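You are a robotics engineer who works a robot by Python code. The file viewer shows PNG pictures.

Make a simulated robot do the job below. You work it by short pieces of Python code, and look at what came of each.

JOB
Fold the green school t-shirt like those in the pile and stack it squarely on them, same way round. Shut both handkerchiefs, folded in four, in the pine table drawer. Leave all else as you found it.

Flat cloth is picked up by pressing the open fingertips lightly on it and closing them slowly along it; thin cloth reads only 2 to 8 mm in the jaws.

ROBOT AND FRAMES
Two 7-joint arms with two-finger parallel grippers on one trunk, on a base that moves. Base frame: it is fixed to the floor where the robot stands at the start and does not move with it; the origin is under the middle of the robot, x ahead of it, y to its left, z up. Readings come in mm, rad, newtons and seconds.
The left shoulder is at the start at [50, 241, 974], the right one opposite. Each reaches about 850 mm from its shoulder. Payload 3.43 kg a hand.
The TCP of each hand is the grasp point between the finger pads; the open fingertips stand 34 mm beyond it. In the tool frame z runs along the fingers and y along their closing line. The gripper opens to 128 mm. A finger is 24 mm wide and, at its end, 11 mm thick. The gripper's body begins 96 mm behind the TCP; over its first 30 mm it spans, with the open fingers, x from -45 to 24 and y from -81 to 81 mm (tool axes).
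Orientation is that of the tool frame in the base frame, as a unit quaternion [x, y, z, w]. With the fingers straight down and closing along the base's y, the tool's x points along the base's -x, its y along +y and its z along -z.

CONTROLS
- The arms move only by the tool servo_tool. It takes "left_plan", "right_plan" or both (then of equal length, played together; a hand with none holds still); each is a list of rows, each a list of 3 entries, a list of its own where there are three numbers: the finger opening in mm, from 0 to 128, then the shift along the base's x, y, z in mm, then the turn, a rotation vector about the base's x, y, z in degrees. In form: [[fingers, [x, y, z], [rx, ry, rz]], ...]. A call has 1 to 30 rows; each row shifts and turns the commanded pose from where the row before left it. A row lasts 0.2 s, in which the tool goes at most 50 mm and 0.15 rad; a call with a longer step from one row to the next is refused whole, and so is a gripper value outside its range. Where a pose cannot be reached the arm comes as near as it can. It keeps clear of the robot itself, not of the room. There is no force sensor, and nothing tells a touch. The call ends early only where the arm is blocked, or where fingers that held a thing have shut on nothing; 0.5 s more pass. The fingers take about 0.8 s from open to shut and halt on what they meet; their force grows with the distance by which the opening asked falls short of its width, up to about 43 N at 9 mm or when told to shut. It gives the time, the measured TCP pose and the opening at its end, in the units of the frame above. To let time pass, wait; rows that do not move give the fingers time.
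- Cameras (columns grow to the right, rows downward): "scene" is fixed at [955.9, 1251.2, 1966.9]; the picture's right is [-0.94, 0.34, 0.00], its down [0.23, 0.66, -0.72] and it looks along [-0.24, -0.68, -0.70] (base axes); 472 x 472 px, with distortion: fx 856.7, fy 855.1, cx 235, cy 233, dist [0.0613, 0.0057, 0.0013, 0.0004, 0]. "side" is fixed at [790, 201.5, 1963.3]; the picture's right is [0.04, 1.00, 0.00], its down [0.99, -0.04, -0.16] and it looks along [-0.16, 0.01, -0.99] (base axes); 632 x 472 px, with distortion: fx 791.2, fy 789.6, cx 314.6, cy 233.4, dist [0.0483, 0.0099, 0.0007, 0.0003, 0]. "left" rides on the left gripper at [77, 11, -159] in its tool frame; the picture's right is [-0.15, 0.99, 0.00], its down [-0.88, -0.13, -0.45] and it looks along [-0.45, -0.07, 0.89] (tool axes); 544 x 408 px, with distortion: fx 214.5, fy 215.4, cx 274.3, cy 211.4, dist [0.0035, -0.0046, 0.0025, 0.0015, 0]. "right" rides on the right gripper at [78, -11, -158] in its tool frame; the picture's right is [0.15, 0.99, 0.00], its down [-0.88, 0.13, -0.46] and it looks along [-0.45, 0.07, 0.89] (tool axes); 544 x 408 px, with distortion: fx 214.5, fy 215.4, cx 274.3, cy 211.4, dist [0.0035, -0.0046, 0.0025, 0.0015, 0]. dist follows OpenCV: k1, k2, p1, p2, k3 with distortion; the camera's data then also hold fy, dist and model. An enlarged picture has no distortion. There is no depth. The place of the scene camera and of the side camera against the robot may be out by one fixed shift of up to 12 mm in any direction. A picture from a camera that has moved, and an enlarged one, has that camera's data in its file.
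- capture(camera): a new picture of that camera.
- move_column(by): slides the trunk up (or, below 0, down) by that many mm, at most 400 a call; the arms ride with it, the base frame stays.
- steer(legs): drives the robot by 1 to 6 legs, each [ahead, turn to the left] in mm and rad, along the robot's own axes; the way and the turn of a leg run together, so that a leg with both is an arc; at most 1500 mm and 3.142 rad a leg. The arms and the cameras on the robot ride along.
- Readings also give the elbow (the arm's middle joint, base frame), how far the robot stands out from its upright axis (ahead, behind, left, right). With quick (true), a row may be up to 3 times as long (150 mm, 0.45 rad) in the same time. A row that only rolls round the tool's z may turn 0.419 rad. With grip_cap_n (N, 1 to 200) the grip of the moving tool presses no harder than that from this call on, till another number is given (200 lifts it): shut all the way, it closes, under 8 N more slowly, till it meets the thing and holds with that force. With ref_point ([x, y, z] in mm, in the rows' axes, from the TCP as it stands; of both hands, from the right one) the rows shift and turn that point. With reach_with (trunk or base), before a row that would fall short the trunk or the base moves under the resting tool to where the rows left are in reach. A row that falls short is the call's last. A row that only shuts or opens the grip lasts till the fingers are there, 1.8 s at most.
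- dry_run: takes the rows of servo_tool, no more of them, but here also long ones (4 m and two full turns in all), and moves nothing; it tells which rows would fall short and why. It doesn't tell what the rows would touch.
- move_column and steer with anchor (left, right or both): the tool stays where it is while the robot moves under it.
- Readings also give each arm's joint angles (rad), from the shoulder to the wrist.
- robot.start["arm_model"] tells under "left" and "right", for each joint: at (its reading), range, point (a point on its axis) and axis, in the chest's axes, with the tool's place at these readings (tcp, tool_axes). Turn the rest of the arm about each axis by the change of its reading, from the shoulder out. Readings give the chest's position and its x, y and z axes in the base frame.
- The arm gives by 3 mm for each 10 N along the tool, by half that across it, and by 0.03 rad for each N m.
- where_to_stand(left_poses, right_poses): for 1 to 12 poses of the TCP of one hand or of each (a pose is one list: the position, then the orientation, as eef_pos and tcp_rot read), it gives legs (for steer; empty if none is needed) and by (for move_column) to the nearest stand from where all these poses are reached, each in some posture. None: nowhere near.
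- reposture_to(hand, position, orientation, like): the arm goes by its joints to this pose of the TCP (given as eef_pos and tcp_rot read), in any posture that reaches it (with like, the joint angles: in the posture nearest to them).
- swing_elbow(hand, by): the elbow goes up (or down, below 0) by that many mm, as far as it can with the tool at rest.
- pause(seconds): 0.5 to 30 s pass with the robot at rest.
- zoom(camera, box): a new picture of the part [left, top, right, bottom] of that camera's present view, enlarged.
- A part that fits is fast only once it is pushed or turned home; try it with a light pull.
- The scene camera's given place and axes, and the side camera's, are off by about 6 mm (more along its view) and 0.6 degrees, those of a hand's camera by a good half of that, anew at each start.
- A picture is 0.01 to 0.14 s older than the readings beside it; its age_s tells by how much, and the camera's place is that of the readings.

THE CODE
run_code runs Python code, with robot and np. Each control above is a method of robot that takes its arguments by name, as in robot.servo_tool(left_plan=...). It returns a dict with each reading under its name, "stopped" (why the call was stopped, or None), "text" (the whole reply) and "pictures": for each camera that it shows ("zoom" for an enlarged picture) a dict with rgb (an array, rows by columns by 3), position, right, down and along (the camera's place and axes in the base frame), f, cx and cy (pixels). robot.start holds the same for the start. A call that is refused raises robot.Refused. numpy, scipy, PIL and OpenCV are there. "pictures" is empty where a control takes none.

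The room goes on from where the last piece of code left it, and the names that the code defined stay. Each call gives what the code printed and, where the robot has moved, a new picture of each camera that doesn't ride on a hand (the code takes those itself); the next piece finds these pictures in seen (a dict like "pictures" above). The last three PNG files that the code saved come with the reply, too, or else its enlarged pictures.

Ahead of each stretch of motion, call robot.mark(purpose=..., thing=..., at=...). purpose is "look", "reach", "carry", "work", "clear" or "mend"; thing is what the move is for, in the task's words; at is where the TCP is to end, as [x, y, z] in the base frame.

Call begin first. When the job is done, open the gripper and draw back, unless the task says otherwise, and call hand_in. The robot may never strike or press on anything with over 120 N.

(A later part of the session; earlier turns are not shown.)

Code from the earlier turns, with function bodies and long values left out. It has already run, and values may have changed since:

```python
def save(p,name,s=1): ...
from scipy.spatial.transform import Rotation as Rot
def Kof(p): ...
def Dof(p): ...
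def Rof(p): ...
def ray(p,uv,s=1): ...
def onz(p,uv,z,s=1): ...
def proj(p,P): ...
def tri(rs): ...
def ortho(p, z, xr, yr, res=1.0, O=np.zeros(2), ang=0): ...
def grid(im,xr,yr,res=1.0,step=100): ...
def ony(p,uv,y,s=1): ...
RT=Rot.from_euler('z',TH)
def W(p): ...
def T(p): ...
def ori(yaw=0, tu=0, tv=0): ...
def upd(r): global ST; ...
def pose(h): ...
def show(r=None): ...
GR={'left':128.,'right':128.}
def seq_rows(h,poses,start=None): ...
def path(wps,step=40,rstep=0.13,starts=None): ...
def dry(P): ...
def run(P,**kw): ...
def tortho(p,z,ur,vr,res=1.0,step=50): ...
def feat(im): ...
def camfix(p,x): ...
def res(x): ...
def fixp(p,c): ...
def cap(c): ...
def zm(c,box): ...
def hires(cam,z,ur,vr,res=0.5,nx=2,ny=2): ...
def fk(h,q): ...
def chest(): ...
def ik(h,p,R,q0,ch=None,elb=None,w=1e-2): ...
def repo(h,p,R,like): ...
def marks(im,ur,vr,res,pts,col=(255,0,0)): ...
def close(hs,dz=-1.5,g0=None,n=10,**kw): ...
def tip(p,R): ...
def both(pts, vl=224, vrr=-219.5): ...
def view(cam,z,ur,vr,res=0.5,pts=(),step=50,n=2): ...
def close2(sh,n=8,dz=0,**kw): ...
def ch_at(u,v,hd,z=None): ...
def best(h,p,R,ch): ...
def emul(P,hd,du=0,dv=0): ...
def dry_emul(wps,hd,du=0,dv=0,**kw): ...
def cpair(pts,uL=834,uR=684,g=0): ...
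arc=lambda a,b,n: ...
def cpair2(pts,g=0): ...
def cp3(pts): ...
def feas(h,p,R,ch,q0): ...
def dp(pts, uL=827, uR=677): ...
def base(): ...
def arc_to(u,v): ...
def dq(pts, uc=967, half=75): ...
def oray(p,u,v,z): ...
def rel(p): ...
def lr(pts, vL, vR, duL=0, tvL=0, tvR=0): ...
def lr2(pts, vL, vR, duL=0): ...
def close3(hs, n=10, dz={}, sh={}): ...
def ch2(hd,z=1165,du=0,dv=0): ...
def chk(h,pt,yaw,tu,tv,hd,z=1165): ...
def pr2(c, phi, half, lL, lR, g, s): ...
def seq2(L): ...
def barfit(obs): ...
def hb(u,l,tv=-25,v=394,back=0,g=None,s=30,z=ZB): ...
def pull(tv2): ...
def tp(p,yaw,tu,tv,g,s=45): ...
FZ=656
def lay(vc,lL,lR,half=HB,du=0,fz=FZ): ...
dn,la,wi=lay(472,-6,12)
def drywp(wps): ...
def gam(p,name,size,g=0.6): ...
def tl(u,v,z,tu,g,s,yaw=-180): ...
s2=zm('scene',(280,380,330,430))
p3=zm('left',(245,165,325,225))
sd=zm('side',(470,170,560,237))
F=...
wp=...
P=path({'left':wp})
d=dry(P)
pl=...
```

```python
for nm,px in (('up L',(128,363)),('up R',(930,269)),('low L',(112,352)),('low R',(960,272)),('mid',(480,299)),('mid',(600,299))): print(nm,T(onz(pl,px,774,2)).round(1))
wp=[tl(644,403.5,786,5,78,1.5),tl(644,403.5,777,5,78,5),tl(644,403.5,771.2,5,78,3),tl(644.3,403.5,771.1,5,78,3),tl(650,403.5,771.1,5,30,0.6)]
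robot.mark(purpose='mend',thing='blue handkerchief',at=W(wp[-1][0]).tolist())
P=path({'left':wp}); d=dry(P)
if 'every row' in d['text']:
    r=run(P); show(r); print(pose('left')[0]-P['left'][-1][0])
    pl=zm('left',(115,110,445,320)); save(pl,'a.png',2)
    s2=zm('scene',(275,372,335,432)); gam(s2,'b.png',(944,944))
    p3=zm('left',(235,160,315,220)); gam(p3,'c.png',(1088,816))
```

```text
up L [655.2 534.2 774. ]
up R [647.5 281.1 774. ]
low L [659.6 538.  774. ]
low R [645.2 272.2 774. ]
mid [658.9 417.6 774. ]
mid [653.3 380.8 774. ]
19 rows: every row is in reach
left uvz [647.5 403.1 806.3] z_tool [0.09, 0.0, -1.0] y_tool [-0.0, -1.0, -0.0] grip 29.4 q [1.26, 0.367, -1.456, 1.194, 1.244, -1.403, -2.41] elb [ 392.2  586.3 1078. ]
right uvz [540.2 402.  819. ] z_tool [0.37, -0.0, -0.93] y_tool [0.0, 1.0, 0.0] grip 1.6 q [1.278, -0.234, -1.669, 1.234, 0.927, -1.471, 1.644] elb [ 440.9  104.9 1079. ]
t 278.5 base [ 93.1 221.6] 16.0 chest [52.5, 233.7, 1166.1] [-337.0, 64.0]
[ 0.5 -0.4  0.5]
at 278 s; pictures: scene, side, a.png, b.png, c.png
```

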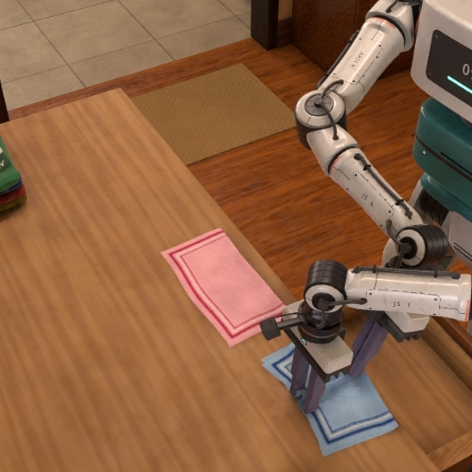

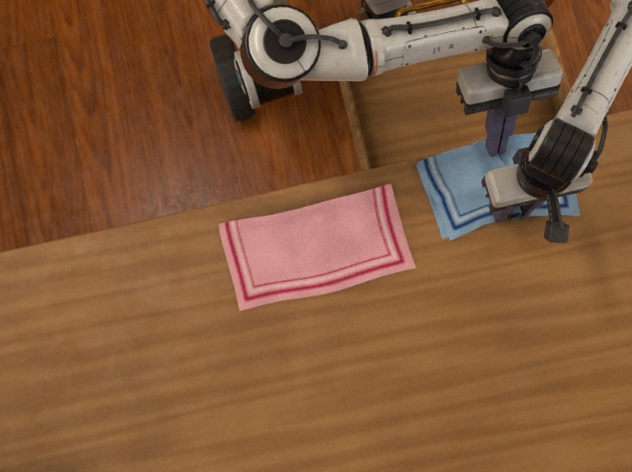

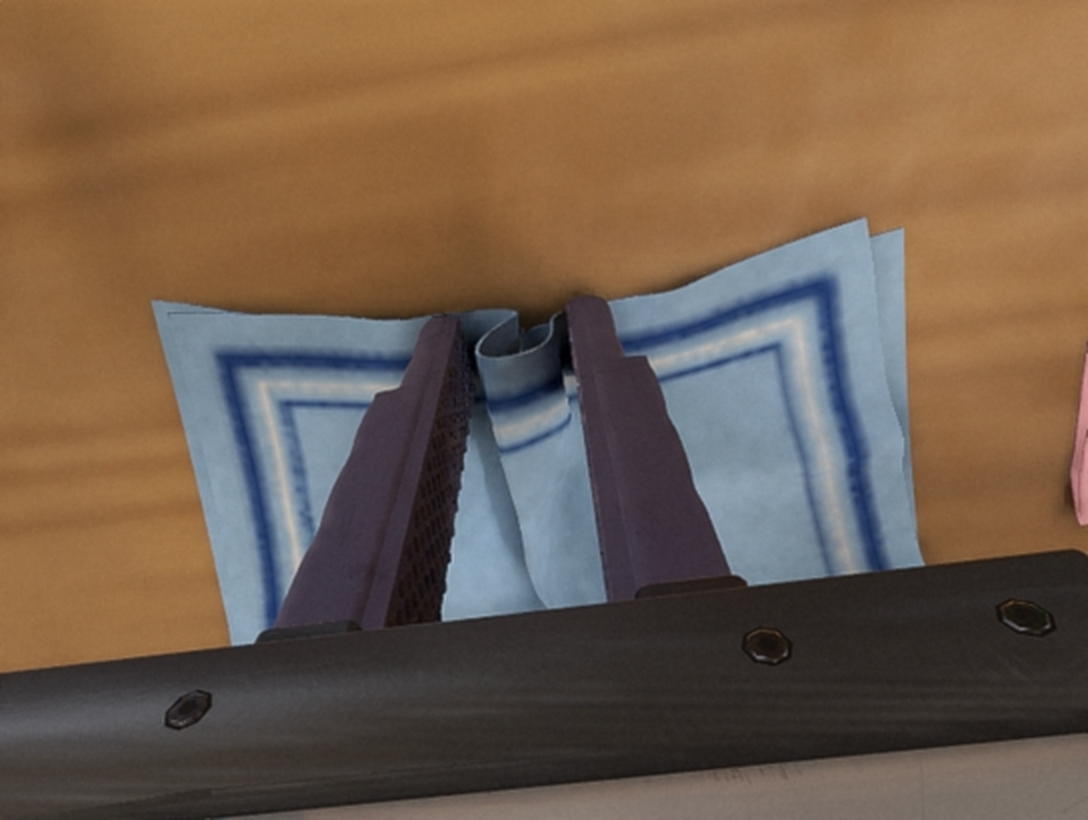

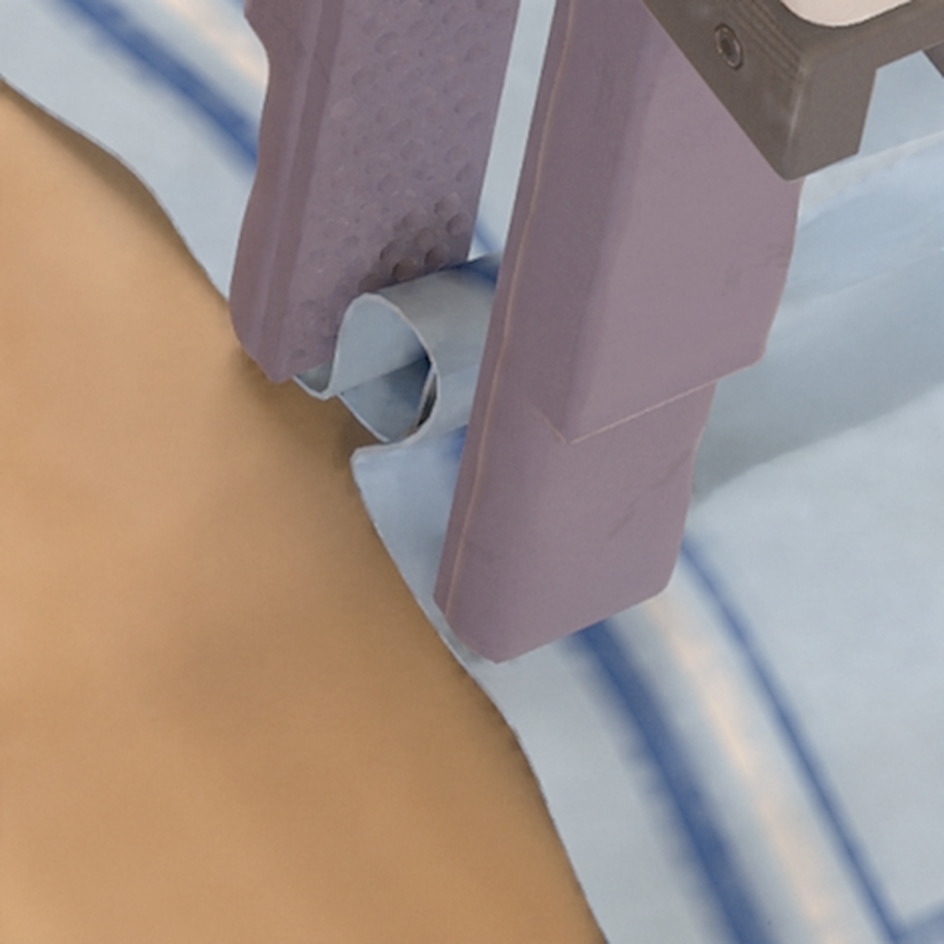

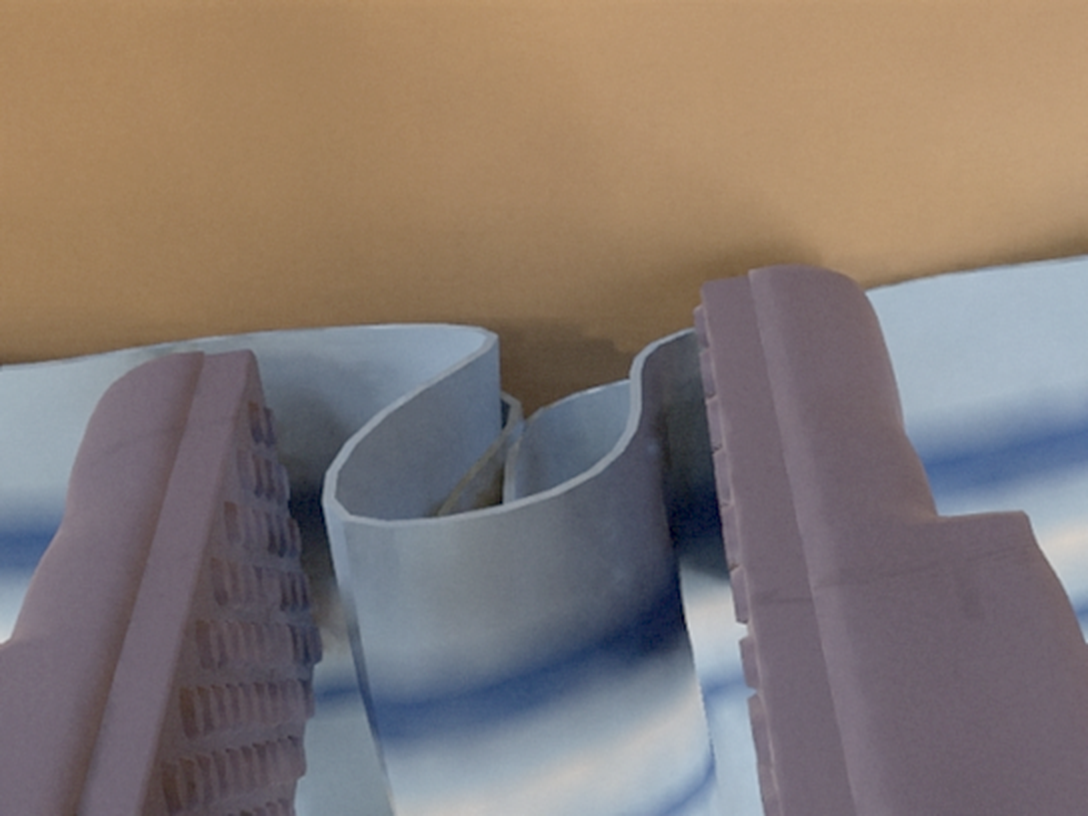

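```python
wp=[tl(650,403.3,773.5,5,30,3),tl(650,403.3,774.5,5,0,0.4)]
r=run(path({'left':wp})); 
r=upd(robot.servo_tool(left_plan=[[0,[0,0,0],[0,0,0]]])); GR['left']=0.; show(r)
pL,RL=pose('left'); pR,RR=pose('right')
tL=pL+34*T(RL.apply([0,0,1])); tR=pR+34*T(RR.apply([0,0,1])); print(tL,tR)
robot.mark(purpose='carry',thing='blue handkerchief',at=W(la[-1]['left'][0]).tolist())
r=run(path({'left':[(pL+[0,0,58],RL,0,14)],'right':[(pR+[0,0,46],RR,0,14)]})); show(r)
pl=zm('left',(150,120,410,310)); save(pl,'a.png',2)
s2=zm('scene',(250,320,400,470)); save(s2,'b.png',2)
pr=zm('right',(150,100,410,290)); save(pr,'c.png',2)
```

```text
left uvz [647.2 403.1 808.9] z_tool [0.09, 0.0, -1.0] y_tool [0.0, -1.0, -0.0] grip 3.0 q [1.264, 0.37, -1.452, 1.203, 1.244, -1.408, -2.407] elb [ 391.4  587.5 1079. ]
right uvz [540.4 402.2 818.9] z_tool [0.37, -0.0, -0.93] y_tool [0.0, 1.0, 0.0] grip 1.6 q [1.278, -0.234, -1.669, 1.234, 0.927, -1.471, 1.646] elb [ 440.9  104.9 1079. ]
t 280.8 base [ 93.1 221.6] 16.0 chest [52.7, 233.9, 1166.1] [-337.0, 64.0]
[650.1 403.1 775. ] [553.1 402.1 787.3]
left uvz [646.8 403.8 865.6] z_tool [0.09, 0.0, -1.0] y_tool [0.0, -1.0, -0.0] grip 3.0 q [1.36, 0.398, -1.433, 1.267, 1.309, -1.503, -2.382] elb [ 394.9  596.  1107. ]
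right uvz [541.  402.4 865.4] z_tool [0.38, 0.0, -0.93] y_tool [0.0, 1.0, 0.0] grip 1.6 q [1.346, -0.223, -1.595, 1.292, 0.969, -1.557, 1.635] elb [ 447.6  102.6 1099. ]
t 282.3 base [ 93.1 221.6] 16.0 chest [52.8, 234.0, 1165.9] [-337.0, 64.0]
at 283 s; pictures: scene, side, a.png, b.png, c.png
```

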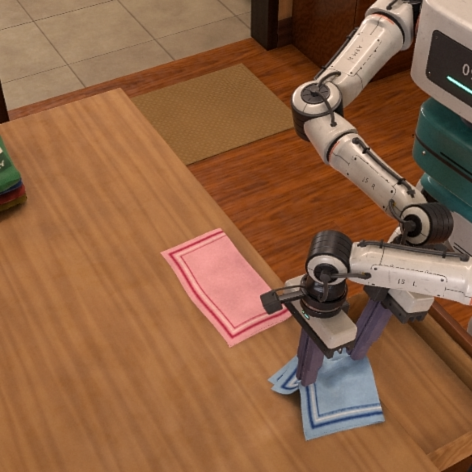

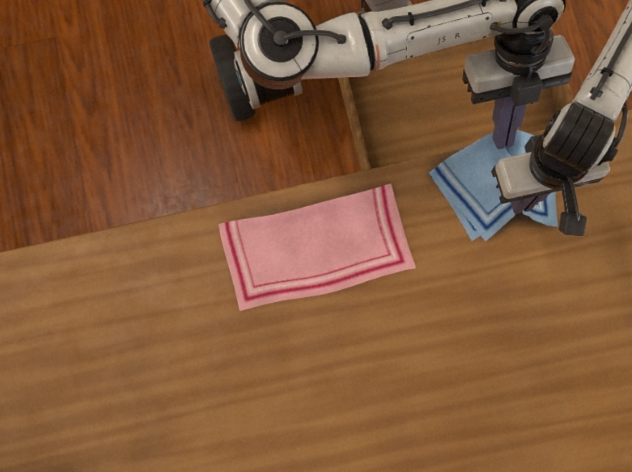

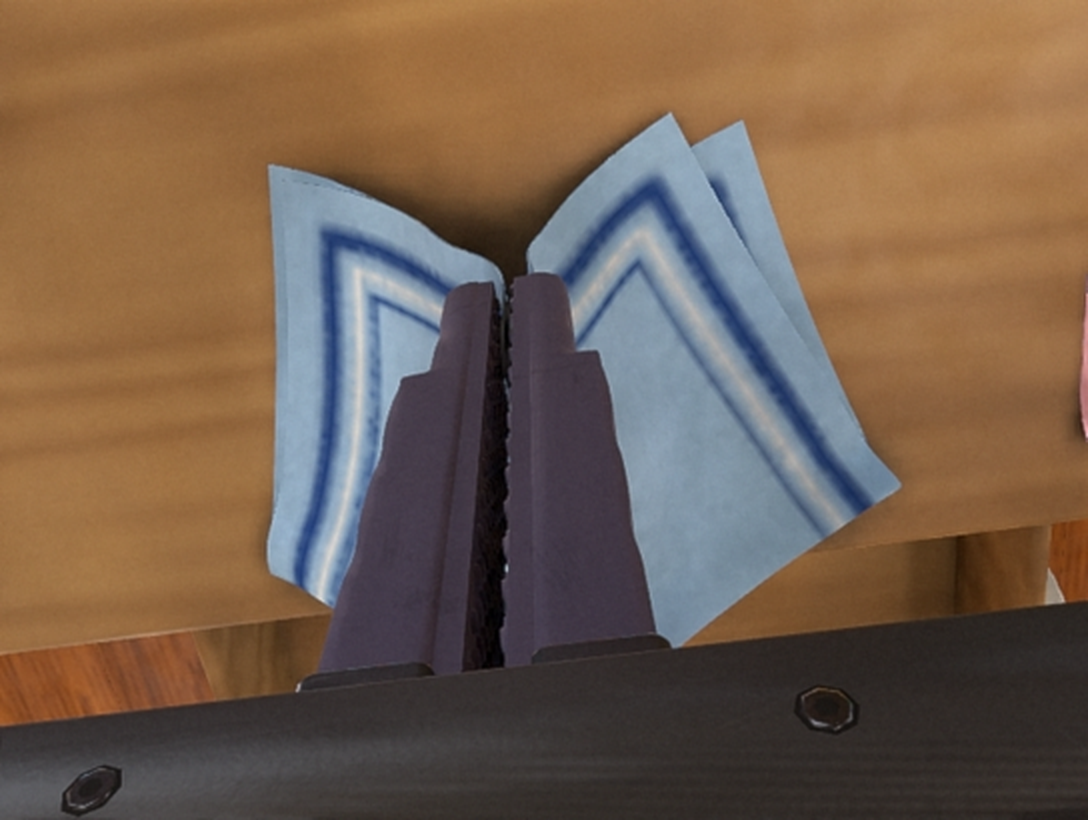

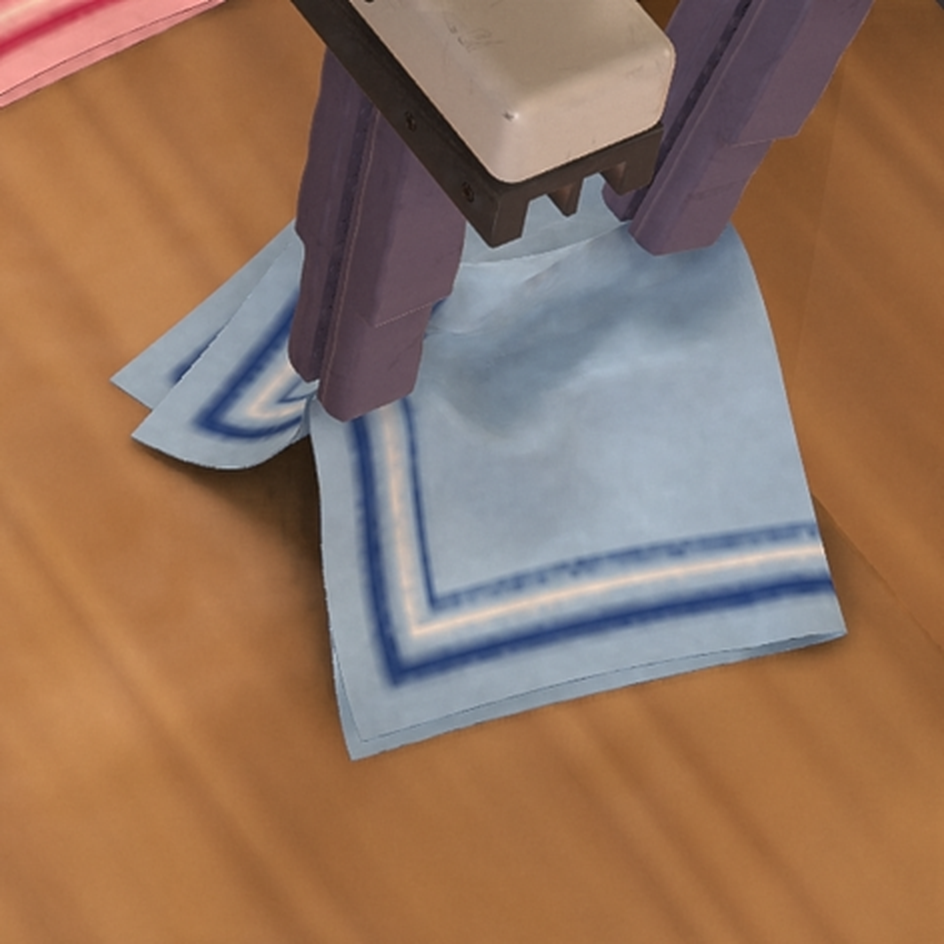

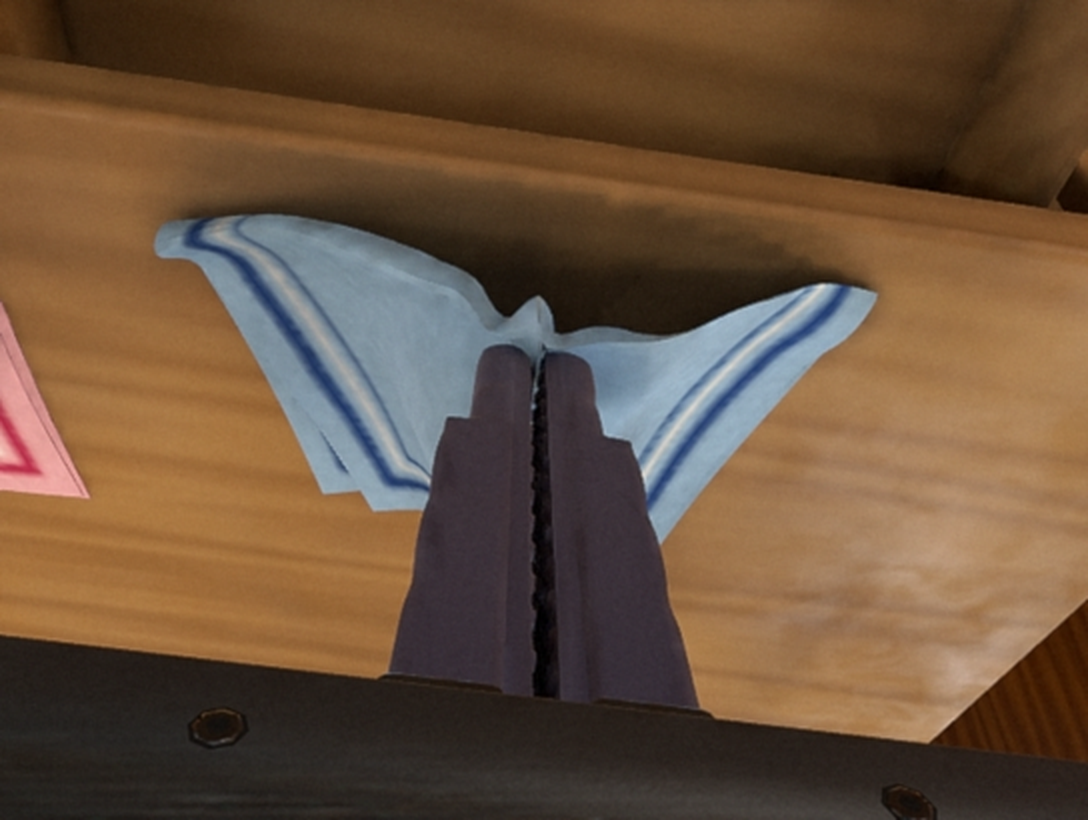

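```python
def pq(c,phi,half,aL,aR,l,g,s,offL=(0,0,0),offR=(0,0,0)):
    # pair with line right->left at phi; aL,aR lean along that line; l = lean across it (toward +u at phi=90); offsets in table axes
    Q=Rot.from_euler('z',phi-90,degrees=True); e=Q.apply([0,half,0]); c=np.array(c,float); o={}
    for h,sg,yaw,a,off in (('left',1,-90,aL,offL),('right',-1,90,aR,offR)):
        R=Q*(RT*Rot.from_euler('y',-l,degrees=True)*RT.inv()*ori(yaw,0,a)); xz=abs(R.apply([1,0,0])[2])
        o[h]=(tip(c+sg*e+off+[0,0,10*xz],R),R,g,s)
    return o
H2=48.5; aL,aR=5,21; dL=15
up=[pq((601.5,403,880),0,H2,5,22,0,0,20,(0,0,-8)),pq((598,404,910),0,H2,aL,aR,0,0,20,(0,0,-dL)),
    pq((560,425,914),35,H2,aL,aR,4,0,22,(0,0,-dL)),pq((512,456,912),72,H2,aL,aR,9,0,22,(0,0,-dL)),pq((490,472,895),90,H2,aL,aR,12,0,18,(0,0,-dL)),pq((496,472,FZ+150),90,H2,aL,aR,16,0,18,(0,0,-dL))]
def lay2(vc,aL,aR,dL,dR,L=118,u0=516,fz=FZ,half=H2):
    def w(u,h,l,g,s,f,k=1): 
        # f: share of the depth offset that has turned from height into length
        return pq((u,vc,fz+h),90,half,aL,aR,l,g,s,(dL*f*k,0,-dL*(1-f)*k),(dR*f*k,0,-dR*(1-f)*k))
    e=u0-12-L-8
    dn=[w(u0,L+8,22,0,12,0)]
    la=[w(u0-18,L-4,22,0,7,0),w(u0-42,L-21,22,0,10,0.1),w(u0-78,L-58,22,0,12,0.4),w(e+22,26,22,0,10,0.8),w(e+2,12,22,0,7,1)]
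    wi=[w(e-6,11,16,16,4,1),w(e-16,10,6,24,5,1,0.6),w(e-28,9,-3,24,7,1,0),w(e-6,100,0,34,25,1,0)]
    return dn,la,wi
dn,la,wi=lay2(472,aL,aR,dL,0)
d=drywp(seq2(up+dn+la+wi))
P=path(seq2(up)); d2=dry(P)
if 'every row' in d['text'] and 'every row' in d2['text']:
    robot.mark(purpose='carry',thing='blue handkerchief',at=W(la[-1]['left'][0]).tolist())
    r=run(P); show(r)
    pl=zm('left',(150,100,410,310)); save(pl,'a.png',2)
    s2=zm('scene',(322,322,472,472)); save(s2,'b.png',2)
    pr=zm('right',(150,100,410,310)); save(pr,'c.png',2)
```

```text
16 wps: every row is in reach
24 rows: every row is in reach
left uvz [487.5 517.6 825.2] z_tool [0.27, 0.09, -0.96] y_tool [0.96, 0.0, 0.27] grip 3.0 q [1.073, 1.045, -1.41, 2.149, 0.932, -1.407, -0.522] elb [ 245.9  737.9 1086. ]
right uvz [487.1 411.2 838.9] z_tool [0.25, 0.36, -0.9] y_tool [-0.96, -0.0, -0.27] grip 1.6 q [1.34, 0.01, -1.71, 1.648, 0.972, -1.154, 0.241] elb [ 466.3   32.1 1092. ]
t 288.0 base [ 93.1 221.6] 16.0 chest [52.7, 233.9, 1165.5] [-337.0, 64.0]
at 288 s; pictures: scene, side, a.png, b.png, c.png
```

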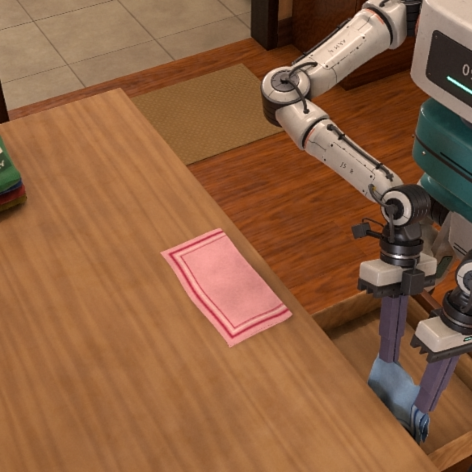

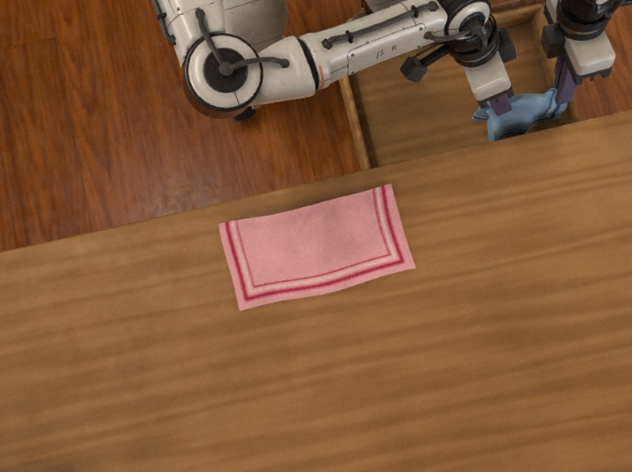

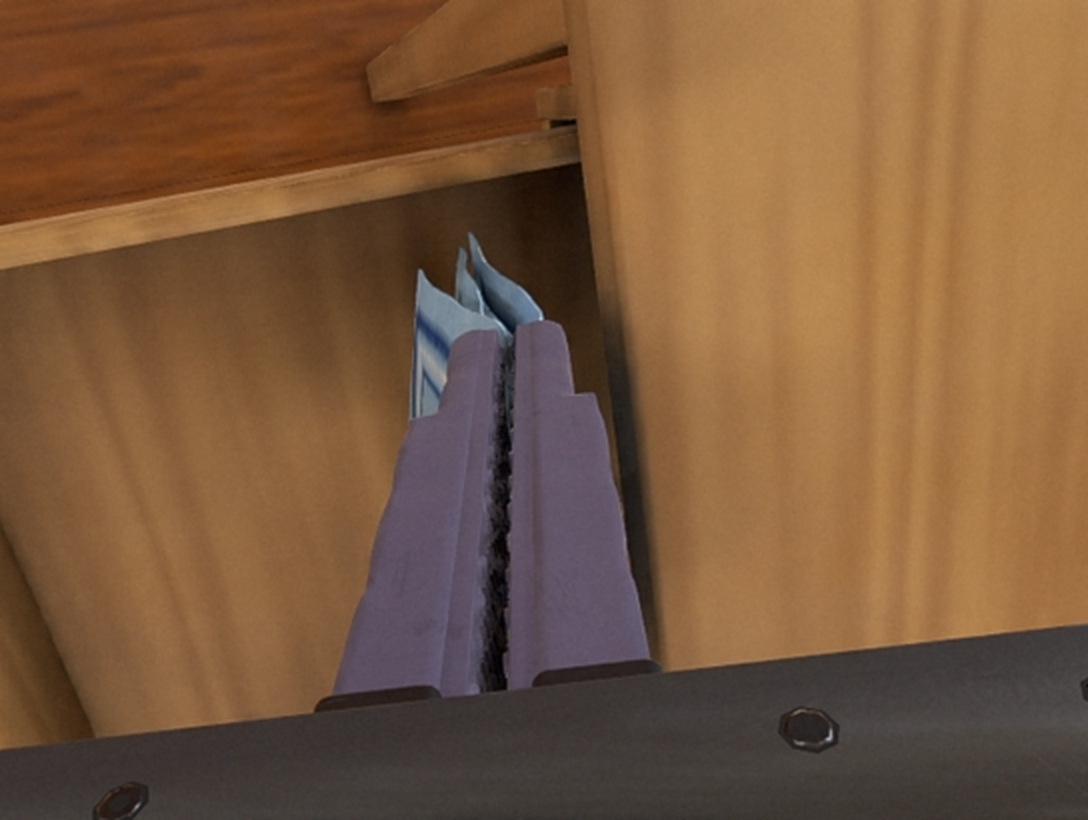

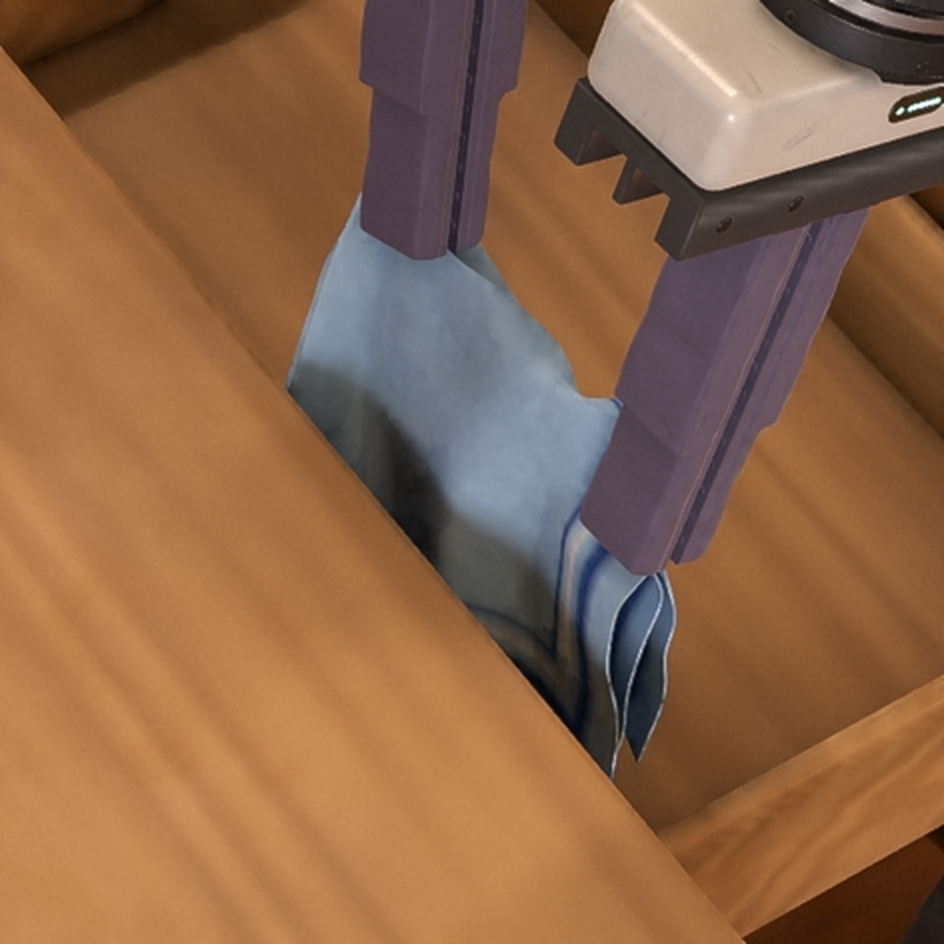

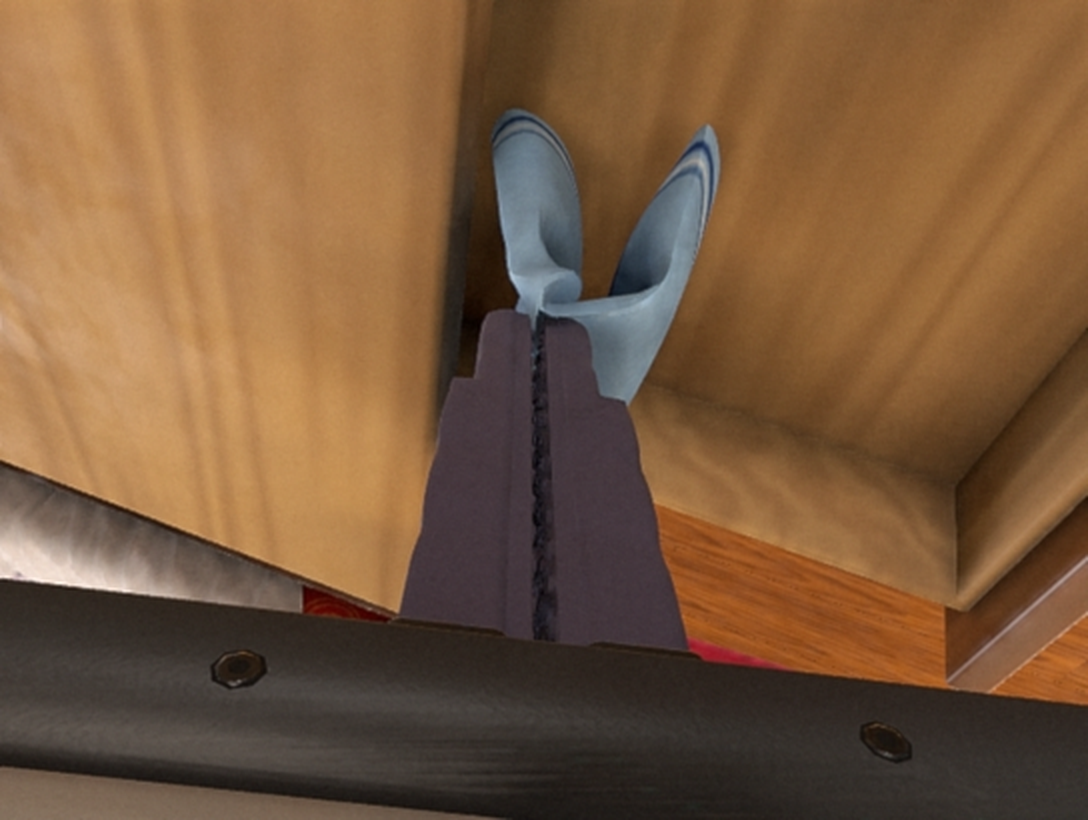

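```python
sd=zm('side',(460,70,580,160)); gam(sd,'a.png',(948,708),0.8)
X,e=tri([ray(pl,(420,269),2),ray(s2,(640,761),2)]); print('open near',T(X).round(1),np.round(e,1))
X,e=tri([ray(pl,(471,232),2),ray(s2,(612,780),2)]); print('open far',T(X).round(1),np.round(e,1))
for z in (680,690,700): print(z,'spine near',T(onz(pr,(708,125),z,2)).round(1),'far',T(onz(pr,(512,109),z,2)).round(1))
# drawer floor check: inner corner seen by the right camera
for z in (650,656,662): print(z,T(onz(pr,(955,483),z,2)).round(1))
```

```text
open near [487.6 532.2 703.1] [1.4 1.4]
open far [504.9 541.2 717.6] [3.3 3.3]
680 spine near [477.1 414.3 680. ] far [546.  428.8 680. ]
690 spine near [476.7 409.6 690. ] far [543.1 423.6 690. ]
700 spine near [476.3 404.9 700. ] far [540.3 418.4 700. ]
650 [318.8 558.7 650. ]
656 [321.6 553.3 656. ]
662 [324.5 548.  662. ]
at 288 s; pictures: a.png
```

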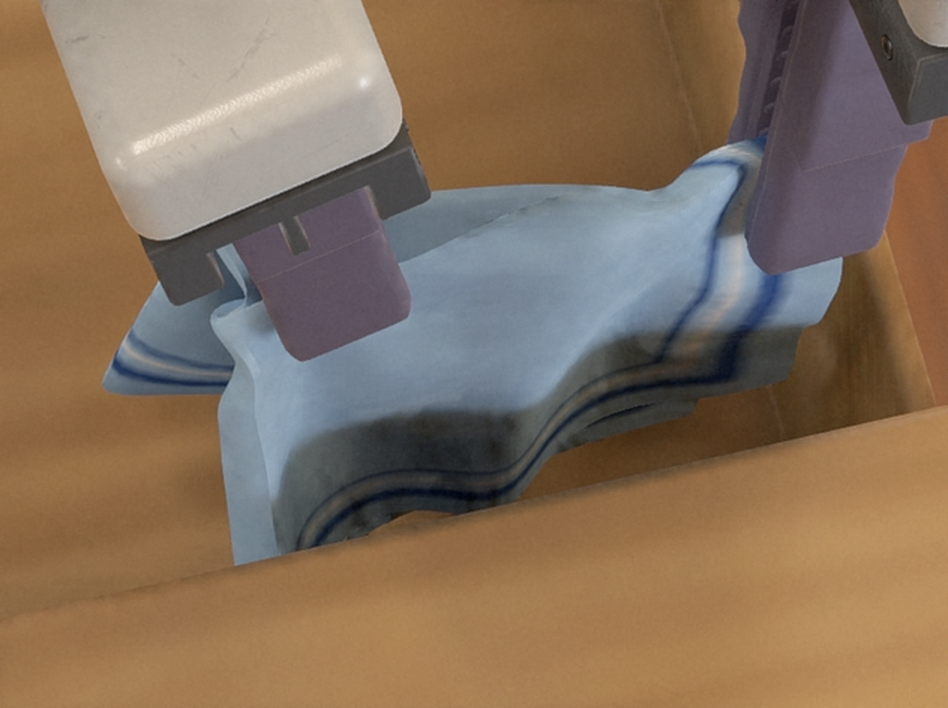

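```python
X,e=tri([ray(pr,(708,125),2),ray(sd,(101,388),1.5)]); print('spine near',T(X).round(1),np.round(e,1))
for nm,px in (('a',(785,381)),('b',(692,414))):
    for k,q in (('near',(420,269)),('mid',(463,247)),('far',(471,232))):
        X,e=tri([ray(pl,q,2),ray(sd,px,1.5)]); print(nm,k,T(X).round(1),np.round(e,1))
for h in('left','right'):
    p,R=pose(h); print(h,(p+34*T(R.apply([0,0,1]))).round(1))
# floor height from hand cameras: wall/floor line on the left wall seen by right cam vs side cam; right inner corner in scene cam
sc2=zm('scene',(352,255,472,375)); save(sc2,'a.png',2)
pr2_=cap('right'); save(pr2_,'b.png',2)
pl2=cap('left'); save(pl2,'c.png',2)
```

```text
spine near [476.1 401.  708.2] [0.1 0.1]
a near [496.  538.4 699.1] [10.1 10.1]
a mid [504.2 539.8 705.9] [2.5 2.5]
a far [505.9 542.2 704.1] [0.3 0.3]
b near [495.5 530.8 669.5] [5.4 5.4]
b mid [504.5 532.3 678.9] [3. 3.]
b far [506.4 534.8 677.5] [6. 6.]
left [496.8 520.5 792.6]
right [495.7 423.4 808.3]
at 288 s; pictures: a.png, b.png, c.png
```

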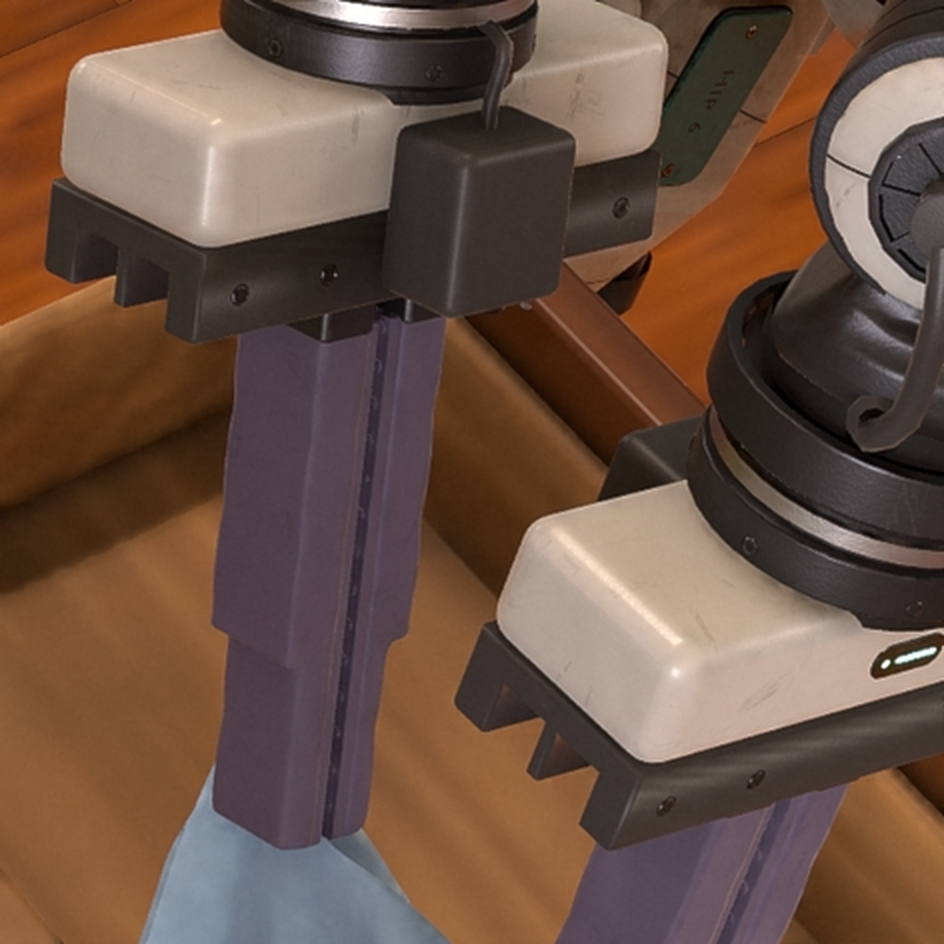

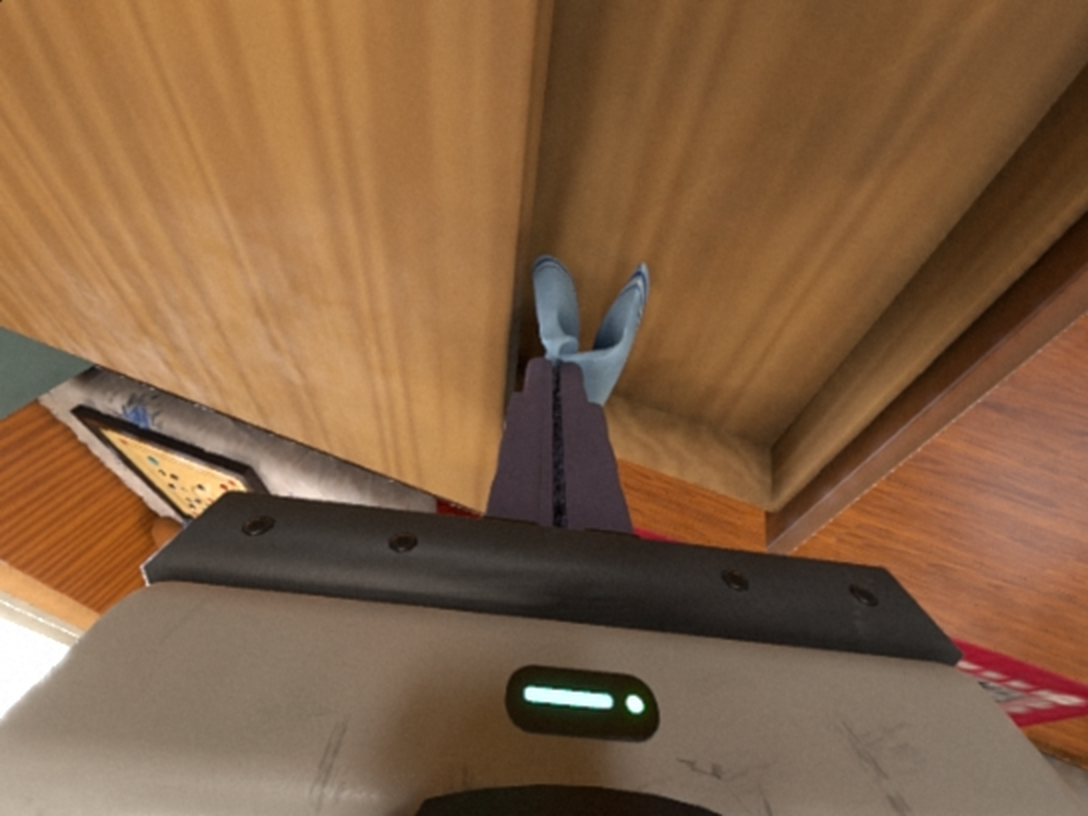

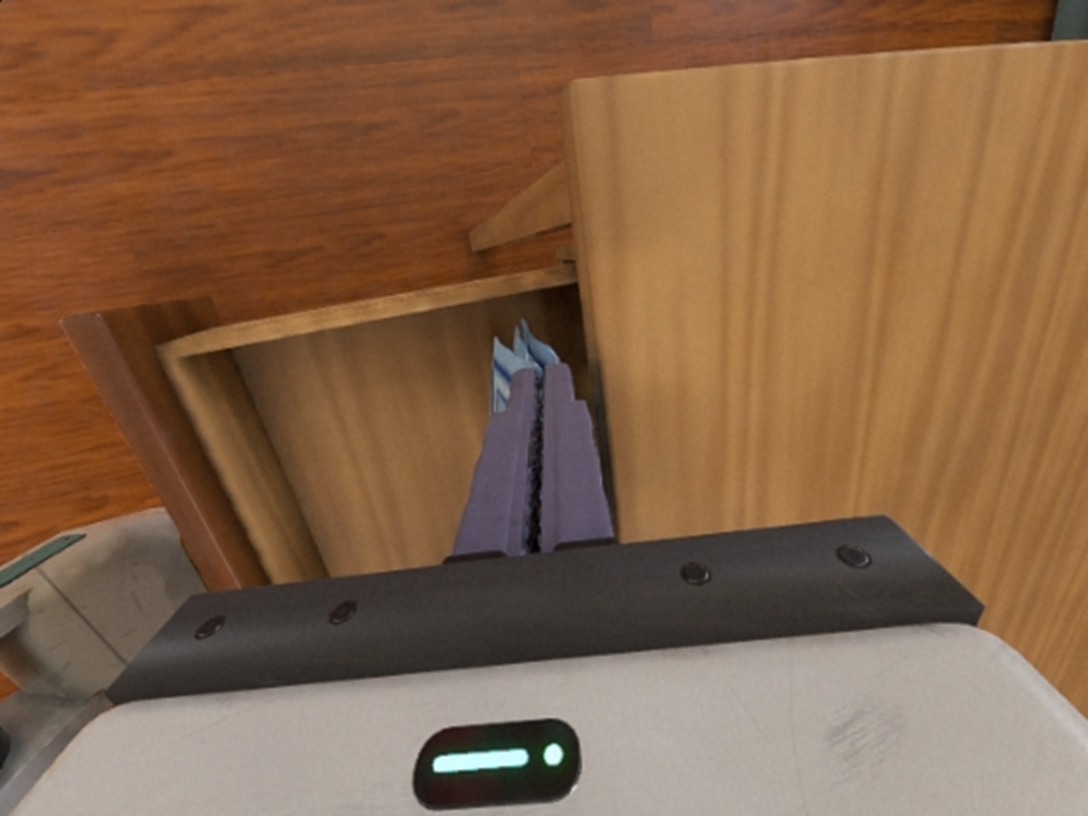

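```python
FZ=654
def mkw(vc,aL,aR,dL,dR,half):
    def w(u,h,l,g,s,f,k=1): return pq((u,vc,FZ+h),90,half,aL,aR,l,g,s,(dL*f*k,0,-dL*(1-f)*k),(dR*f*k,0,-dR*(1-f)*k))
    return w
w=mkw(471,aL,aR,13,0,49.5)
la=[w(514,122,25,0,12,0),w(516,106,26,0,8,0),w(490,96,26,0,8,0),w(462,83,26,0,10,0.1),w(432,60,25,0,11,0.35),w(405,32,23,0,10,0.7),w(386,14,22,0,7,1)]
wi=[w(378,12,16,16,4,1),w(367,11,6,24,5,1,0.6),w(352,10,-3,24,7,1,0),w(372,100,0,34,25,1,0)]
d=drywp(seq2(la+wi)); P=path(seq2(la)); d2=dry(P)
if 'every row' in d['text'] and 'every row' in d2['text']:
    robot.mark(purpose='carry',thing='blue handkerchief',at=W(la[-1]['left'][0]).tolist())
    r=run(P); show(r)
    pl=zm('left',(130,60,470,310)); save(pl,'a.png',2)
    s2=zm('scene',(322,322,472,472)); save(s2,'b.png',2)
    pr=zm('right',(80,60,420,310)); save(pr,'c.png',2)
```

```text
11 wps: every row is in reach
26 rows: every row is in reach
left uvz [385.2 516.2 700.5] z_tool [0.38, 0.09, -0.92] y_tool [0.93, -0.0, 0.38] grip 3.0 q [0.688, 1.122, -1.639, 2.227, 0.253, -1.164, -0.178] elb [ 188.1  744.4 1046. ]
right uvz [373.8 410.  701.1] z_tool [0.36, 0.36, -0.86] y_tool [-0.92, 0.0, -0.38] grip 1.6 q [1.023, -0.129, -2.028, 1.644, 0.421, -1.19, 0.628] elb [416.   68.7 998. ]
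t 294.0 base [ 93.1 221.6] 16.0 chest [52.6, 233.9, 1165.1] [-337.0, 64.0]
at 294 s; pictures: scene, side, a.png, b.png, c.png
```

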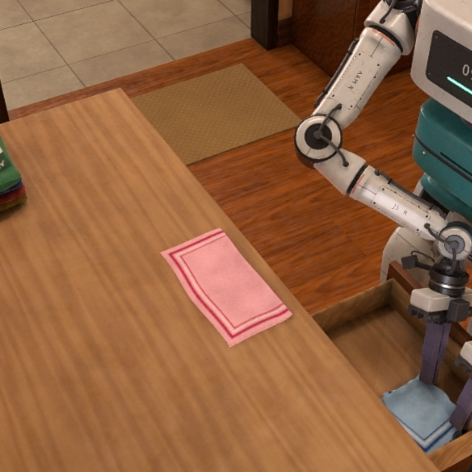

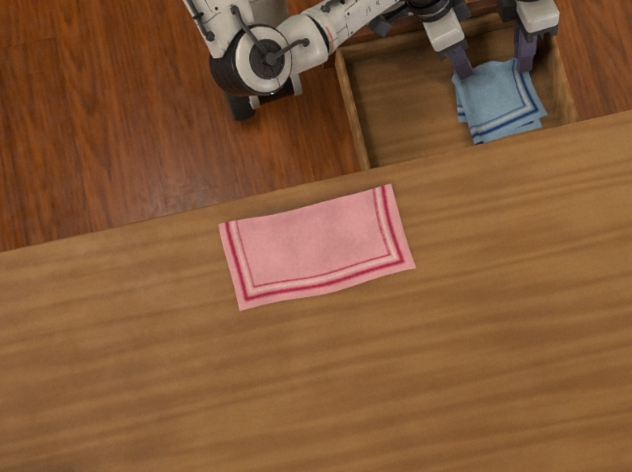

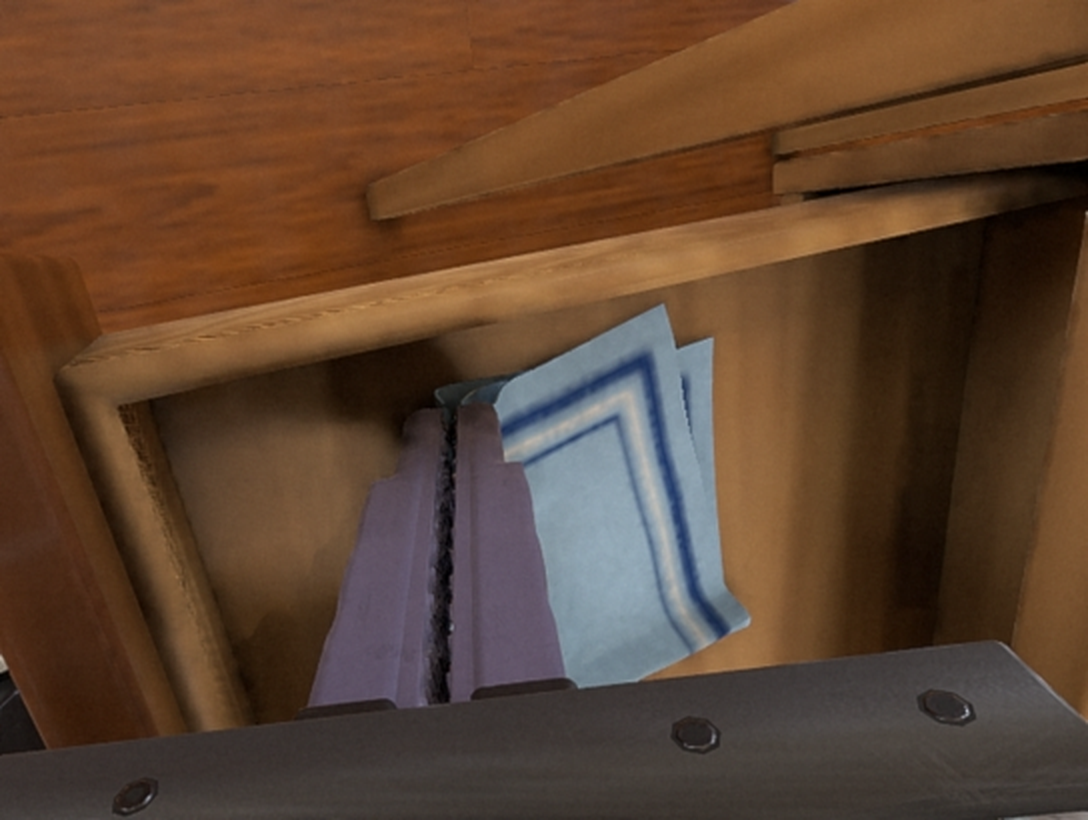

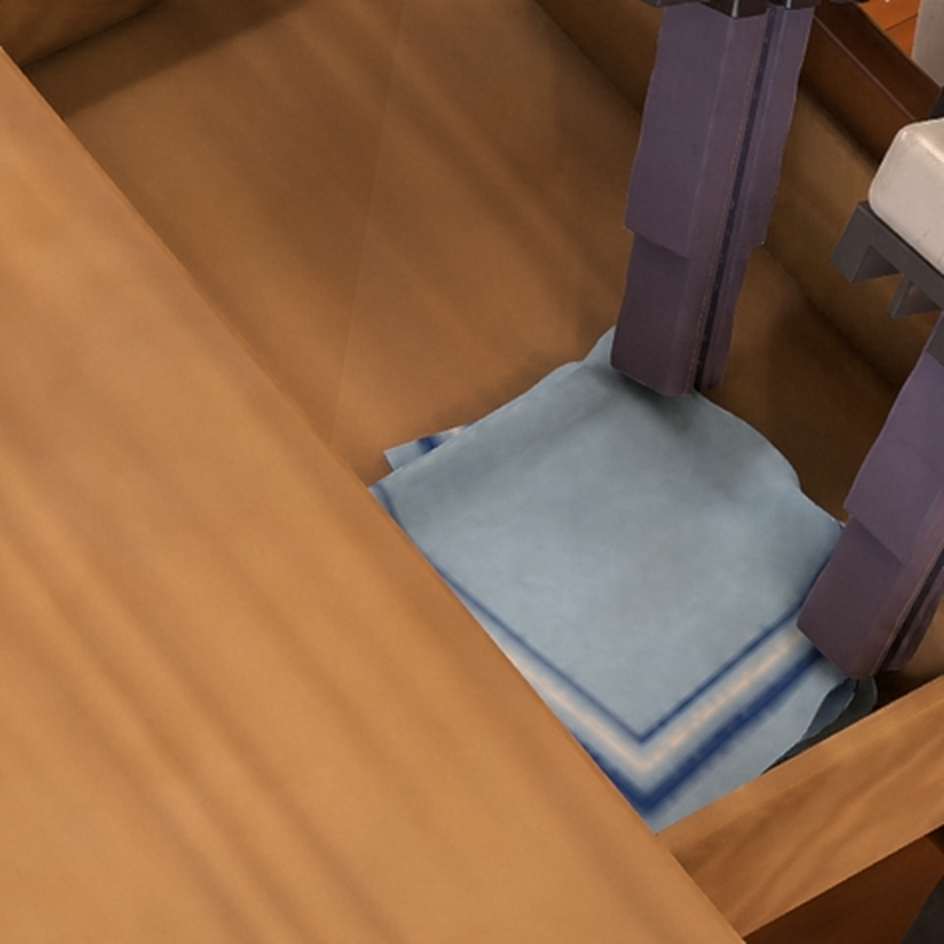

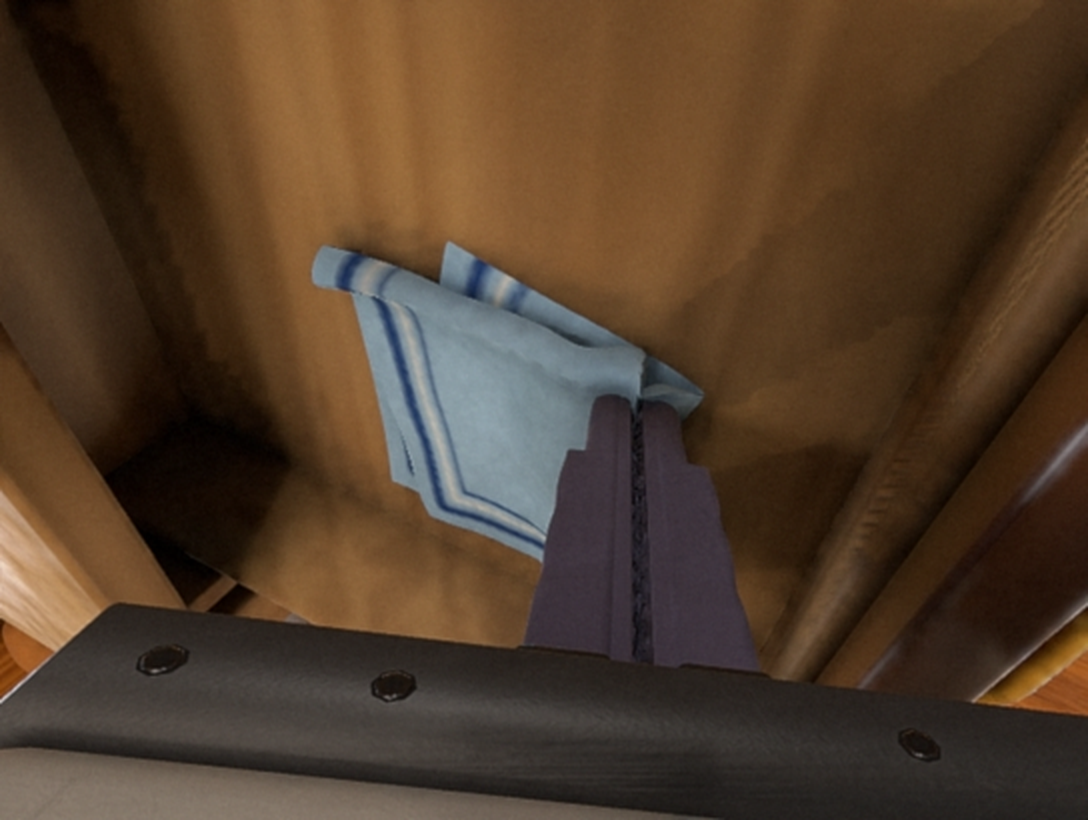

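```python
sd=zm('side',(435,40,575,155)); gam(sd,'a.png',(948,int(948*sd['rgb'].shape[0]/sd['rgb'].shape[1])),0.8)
for nm,p,px,z in (('top outer open',pl,(665,304),660),('top inner open',pl,(713,338),658),('top spine end',pl,(748,622),664),('top spine end',pr,(318,262),664),('bottom spine end',pr,(449,241),658),('loop',pr,(703,395),660),('bottom spine end',s2,(384,452),658),('loopL',pl,(435,392),660)):
    print(nm,T(onz(p,px,z,2)).round(1))
p4=zm('right',(230,150,330,225)); gam(p4,'b.png',(1088,816),0.7)
p3=zm('left',(235,140,335,215)); gam(p3,'c.png',(1088,816),0.6)
```

```text
top outer open [478.6 544.1 660. ]
top inner open [499.6 528.4 658. ]
top spine end [509.6 409.5 664. ]
top spine end [509.  412.6 664. ]
bottom spine end [459.4 390.3 658. ]
loop [370.8 406.6 660. ]
bottom spine end [463.4 393.2 658. ]
loopL [394.3 533.4 660. ]
at 294 s; pictures: a.png, b.png, c.png
```

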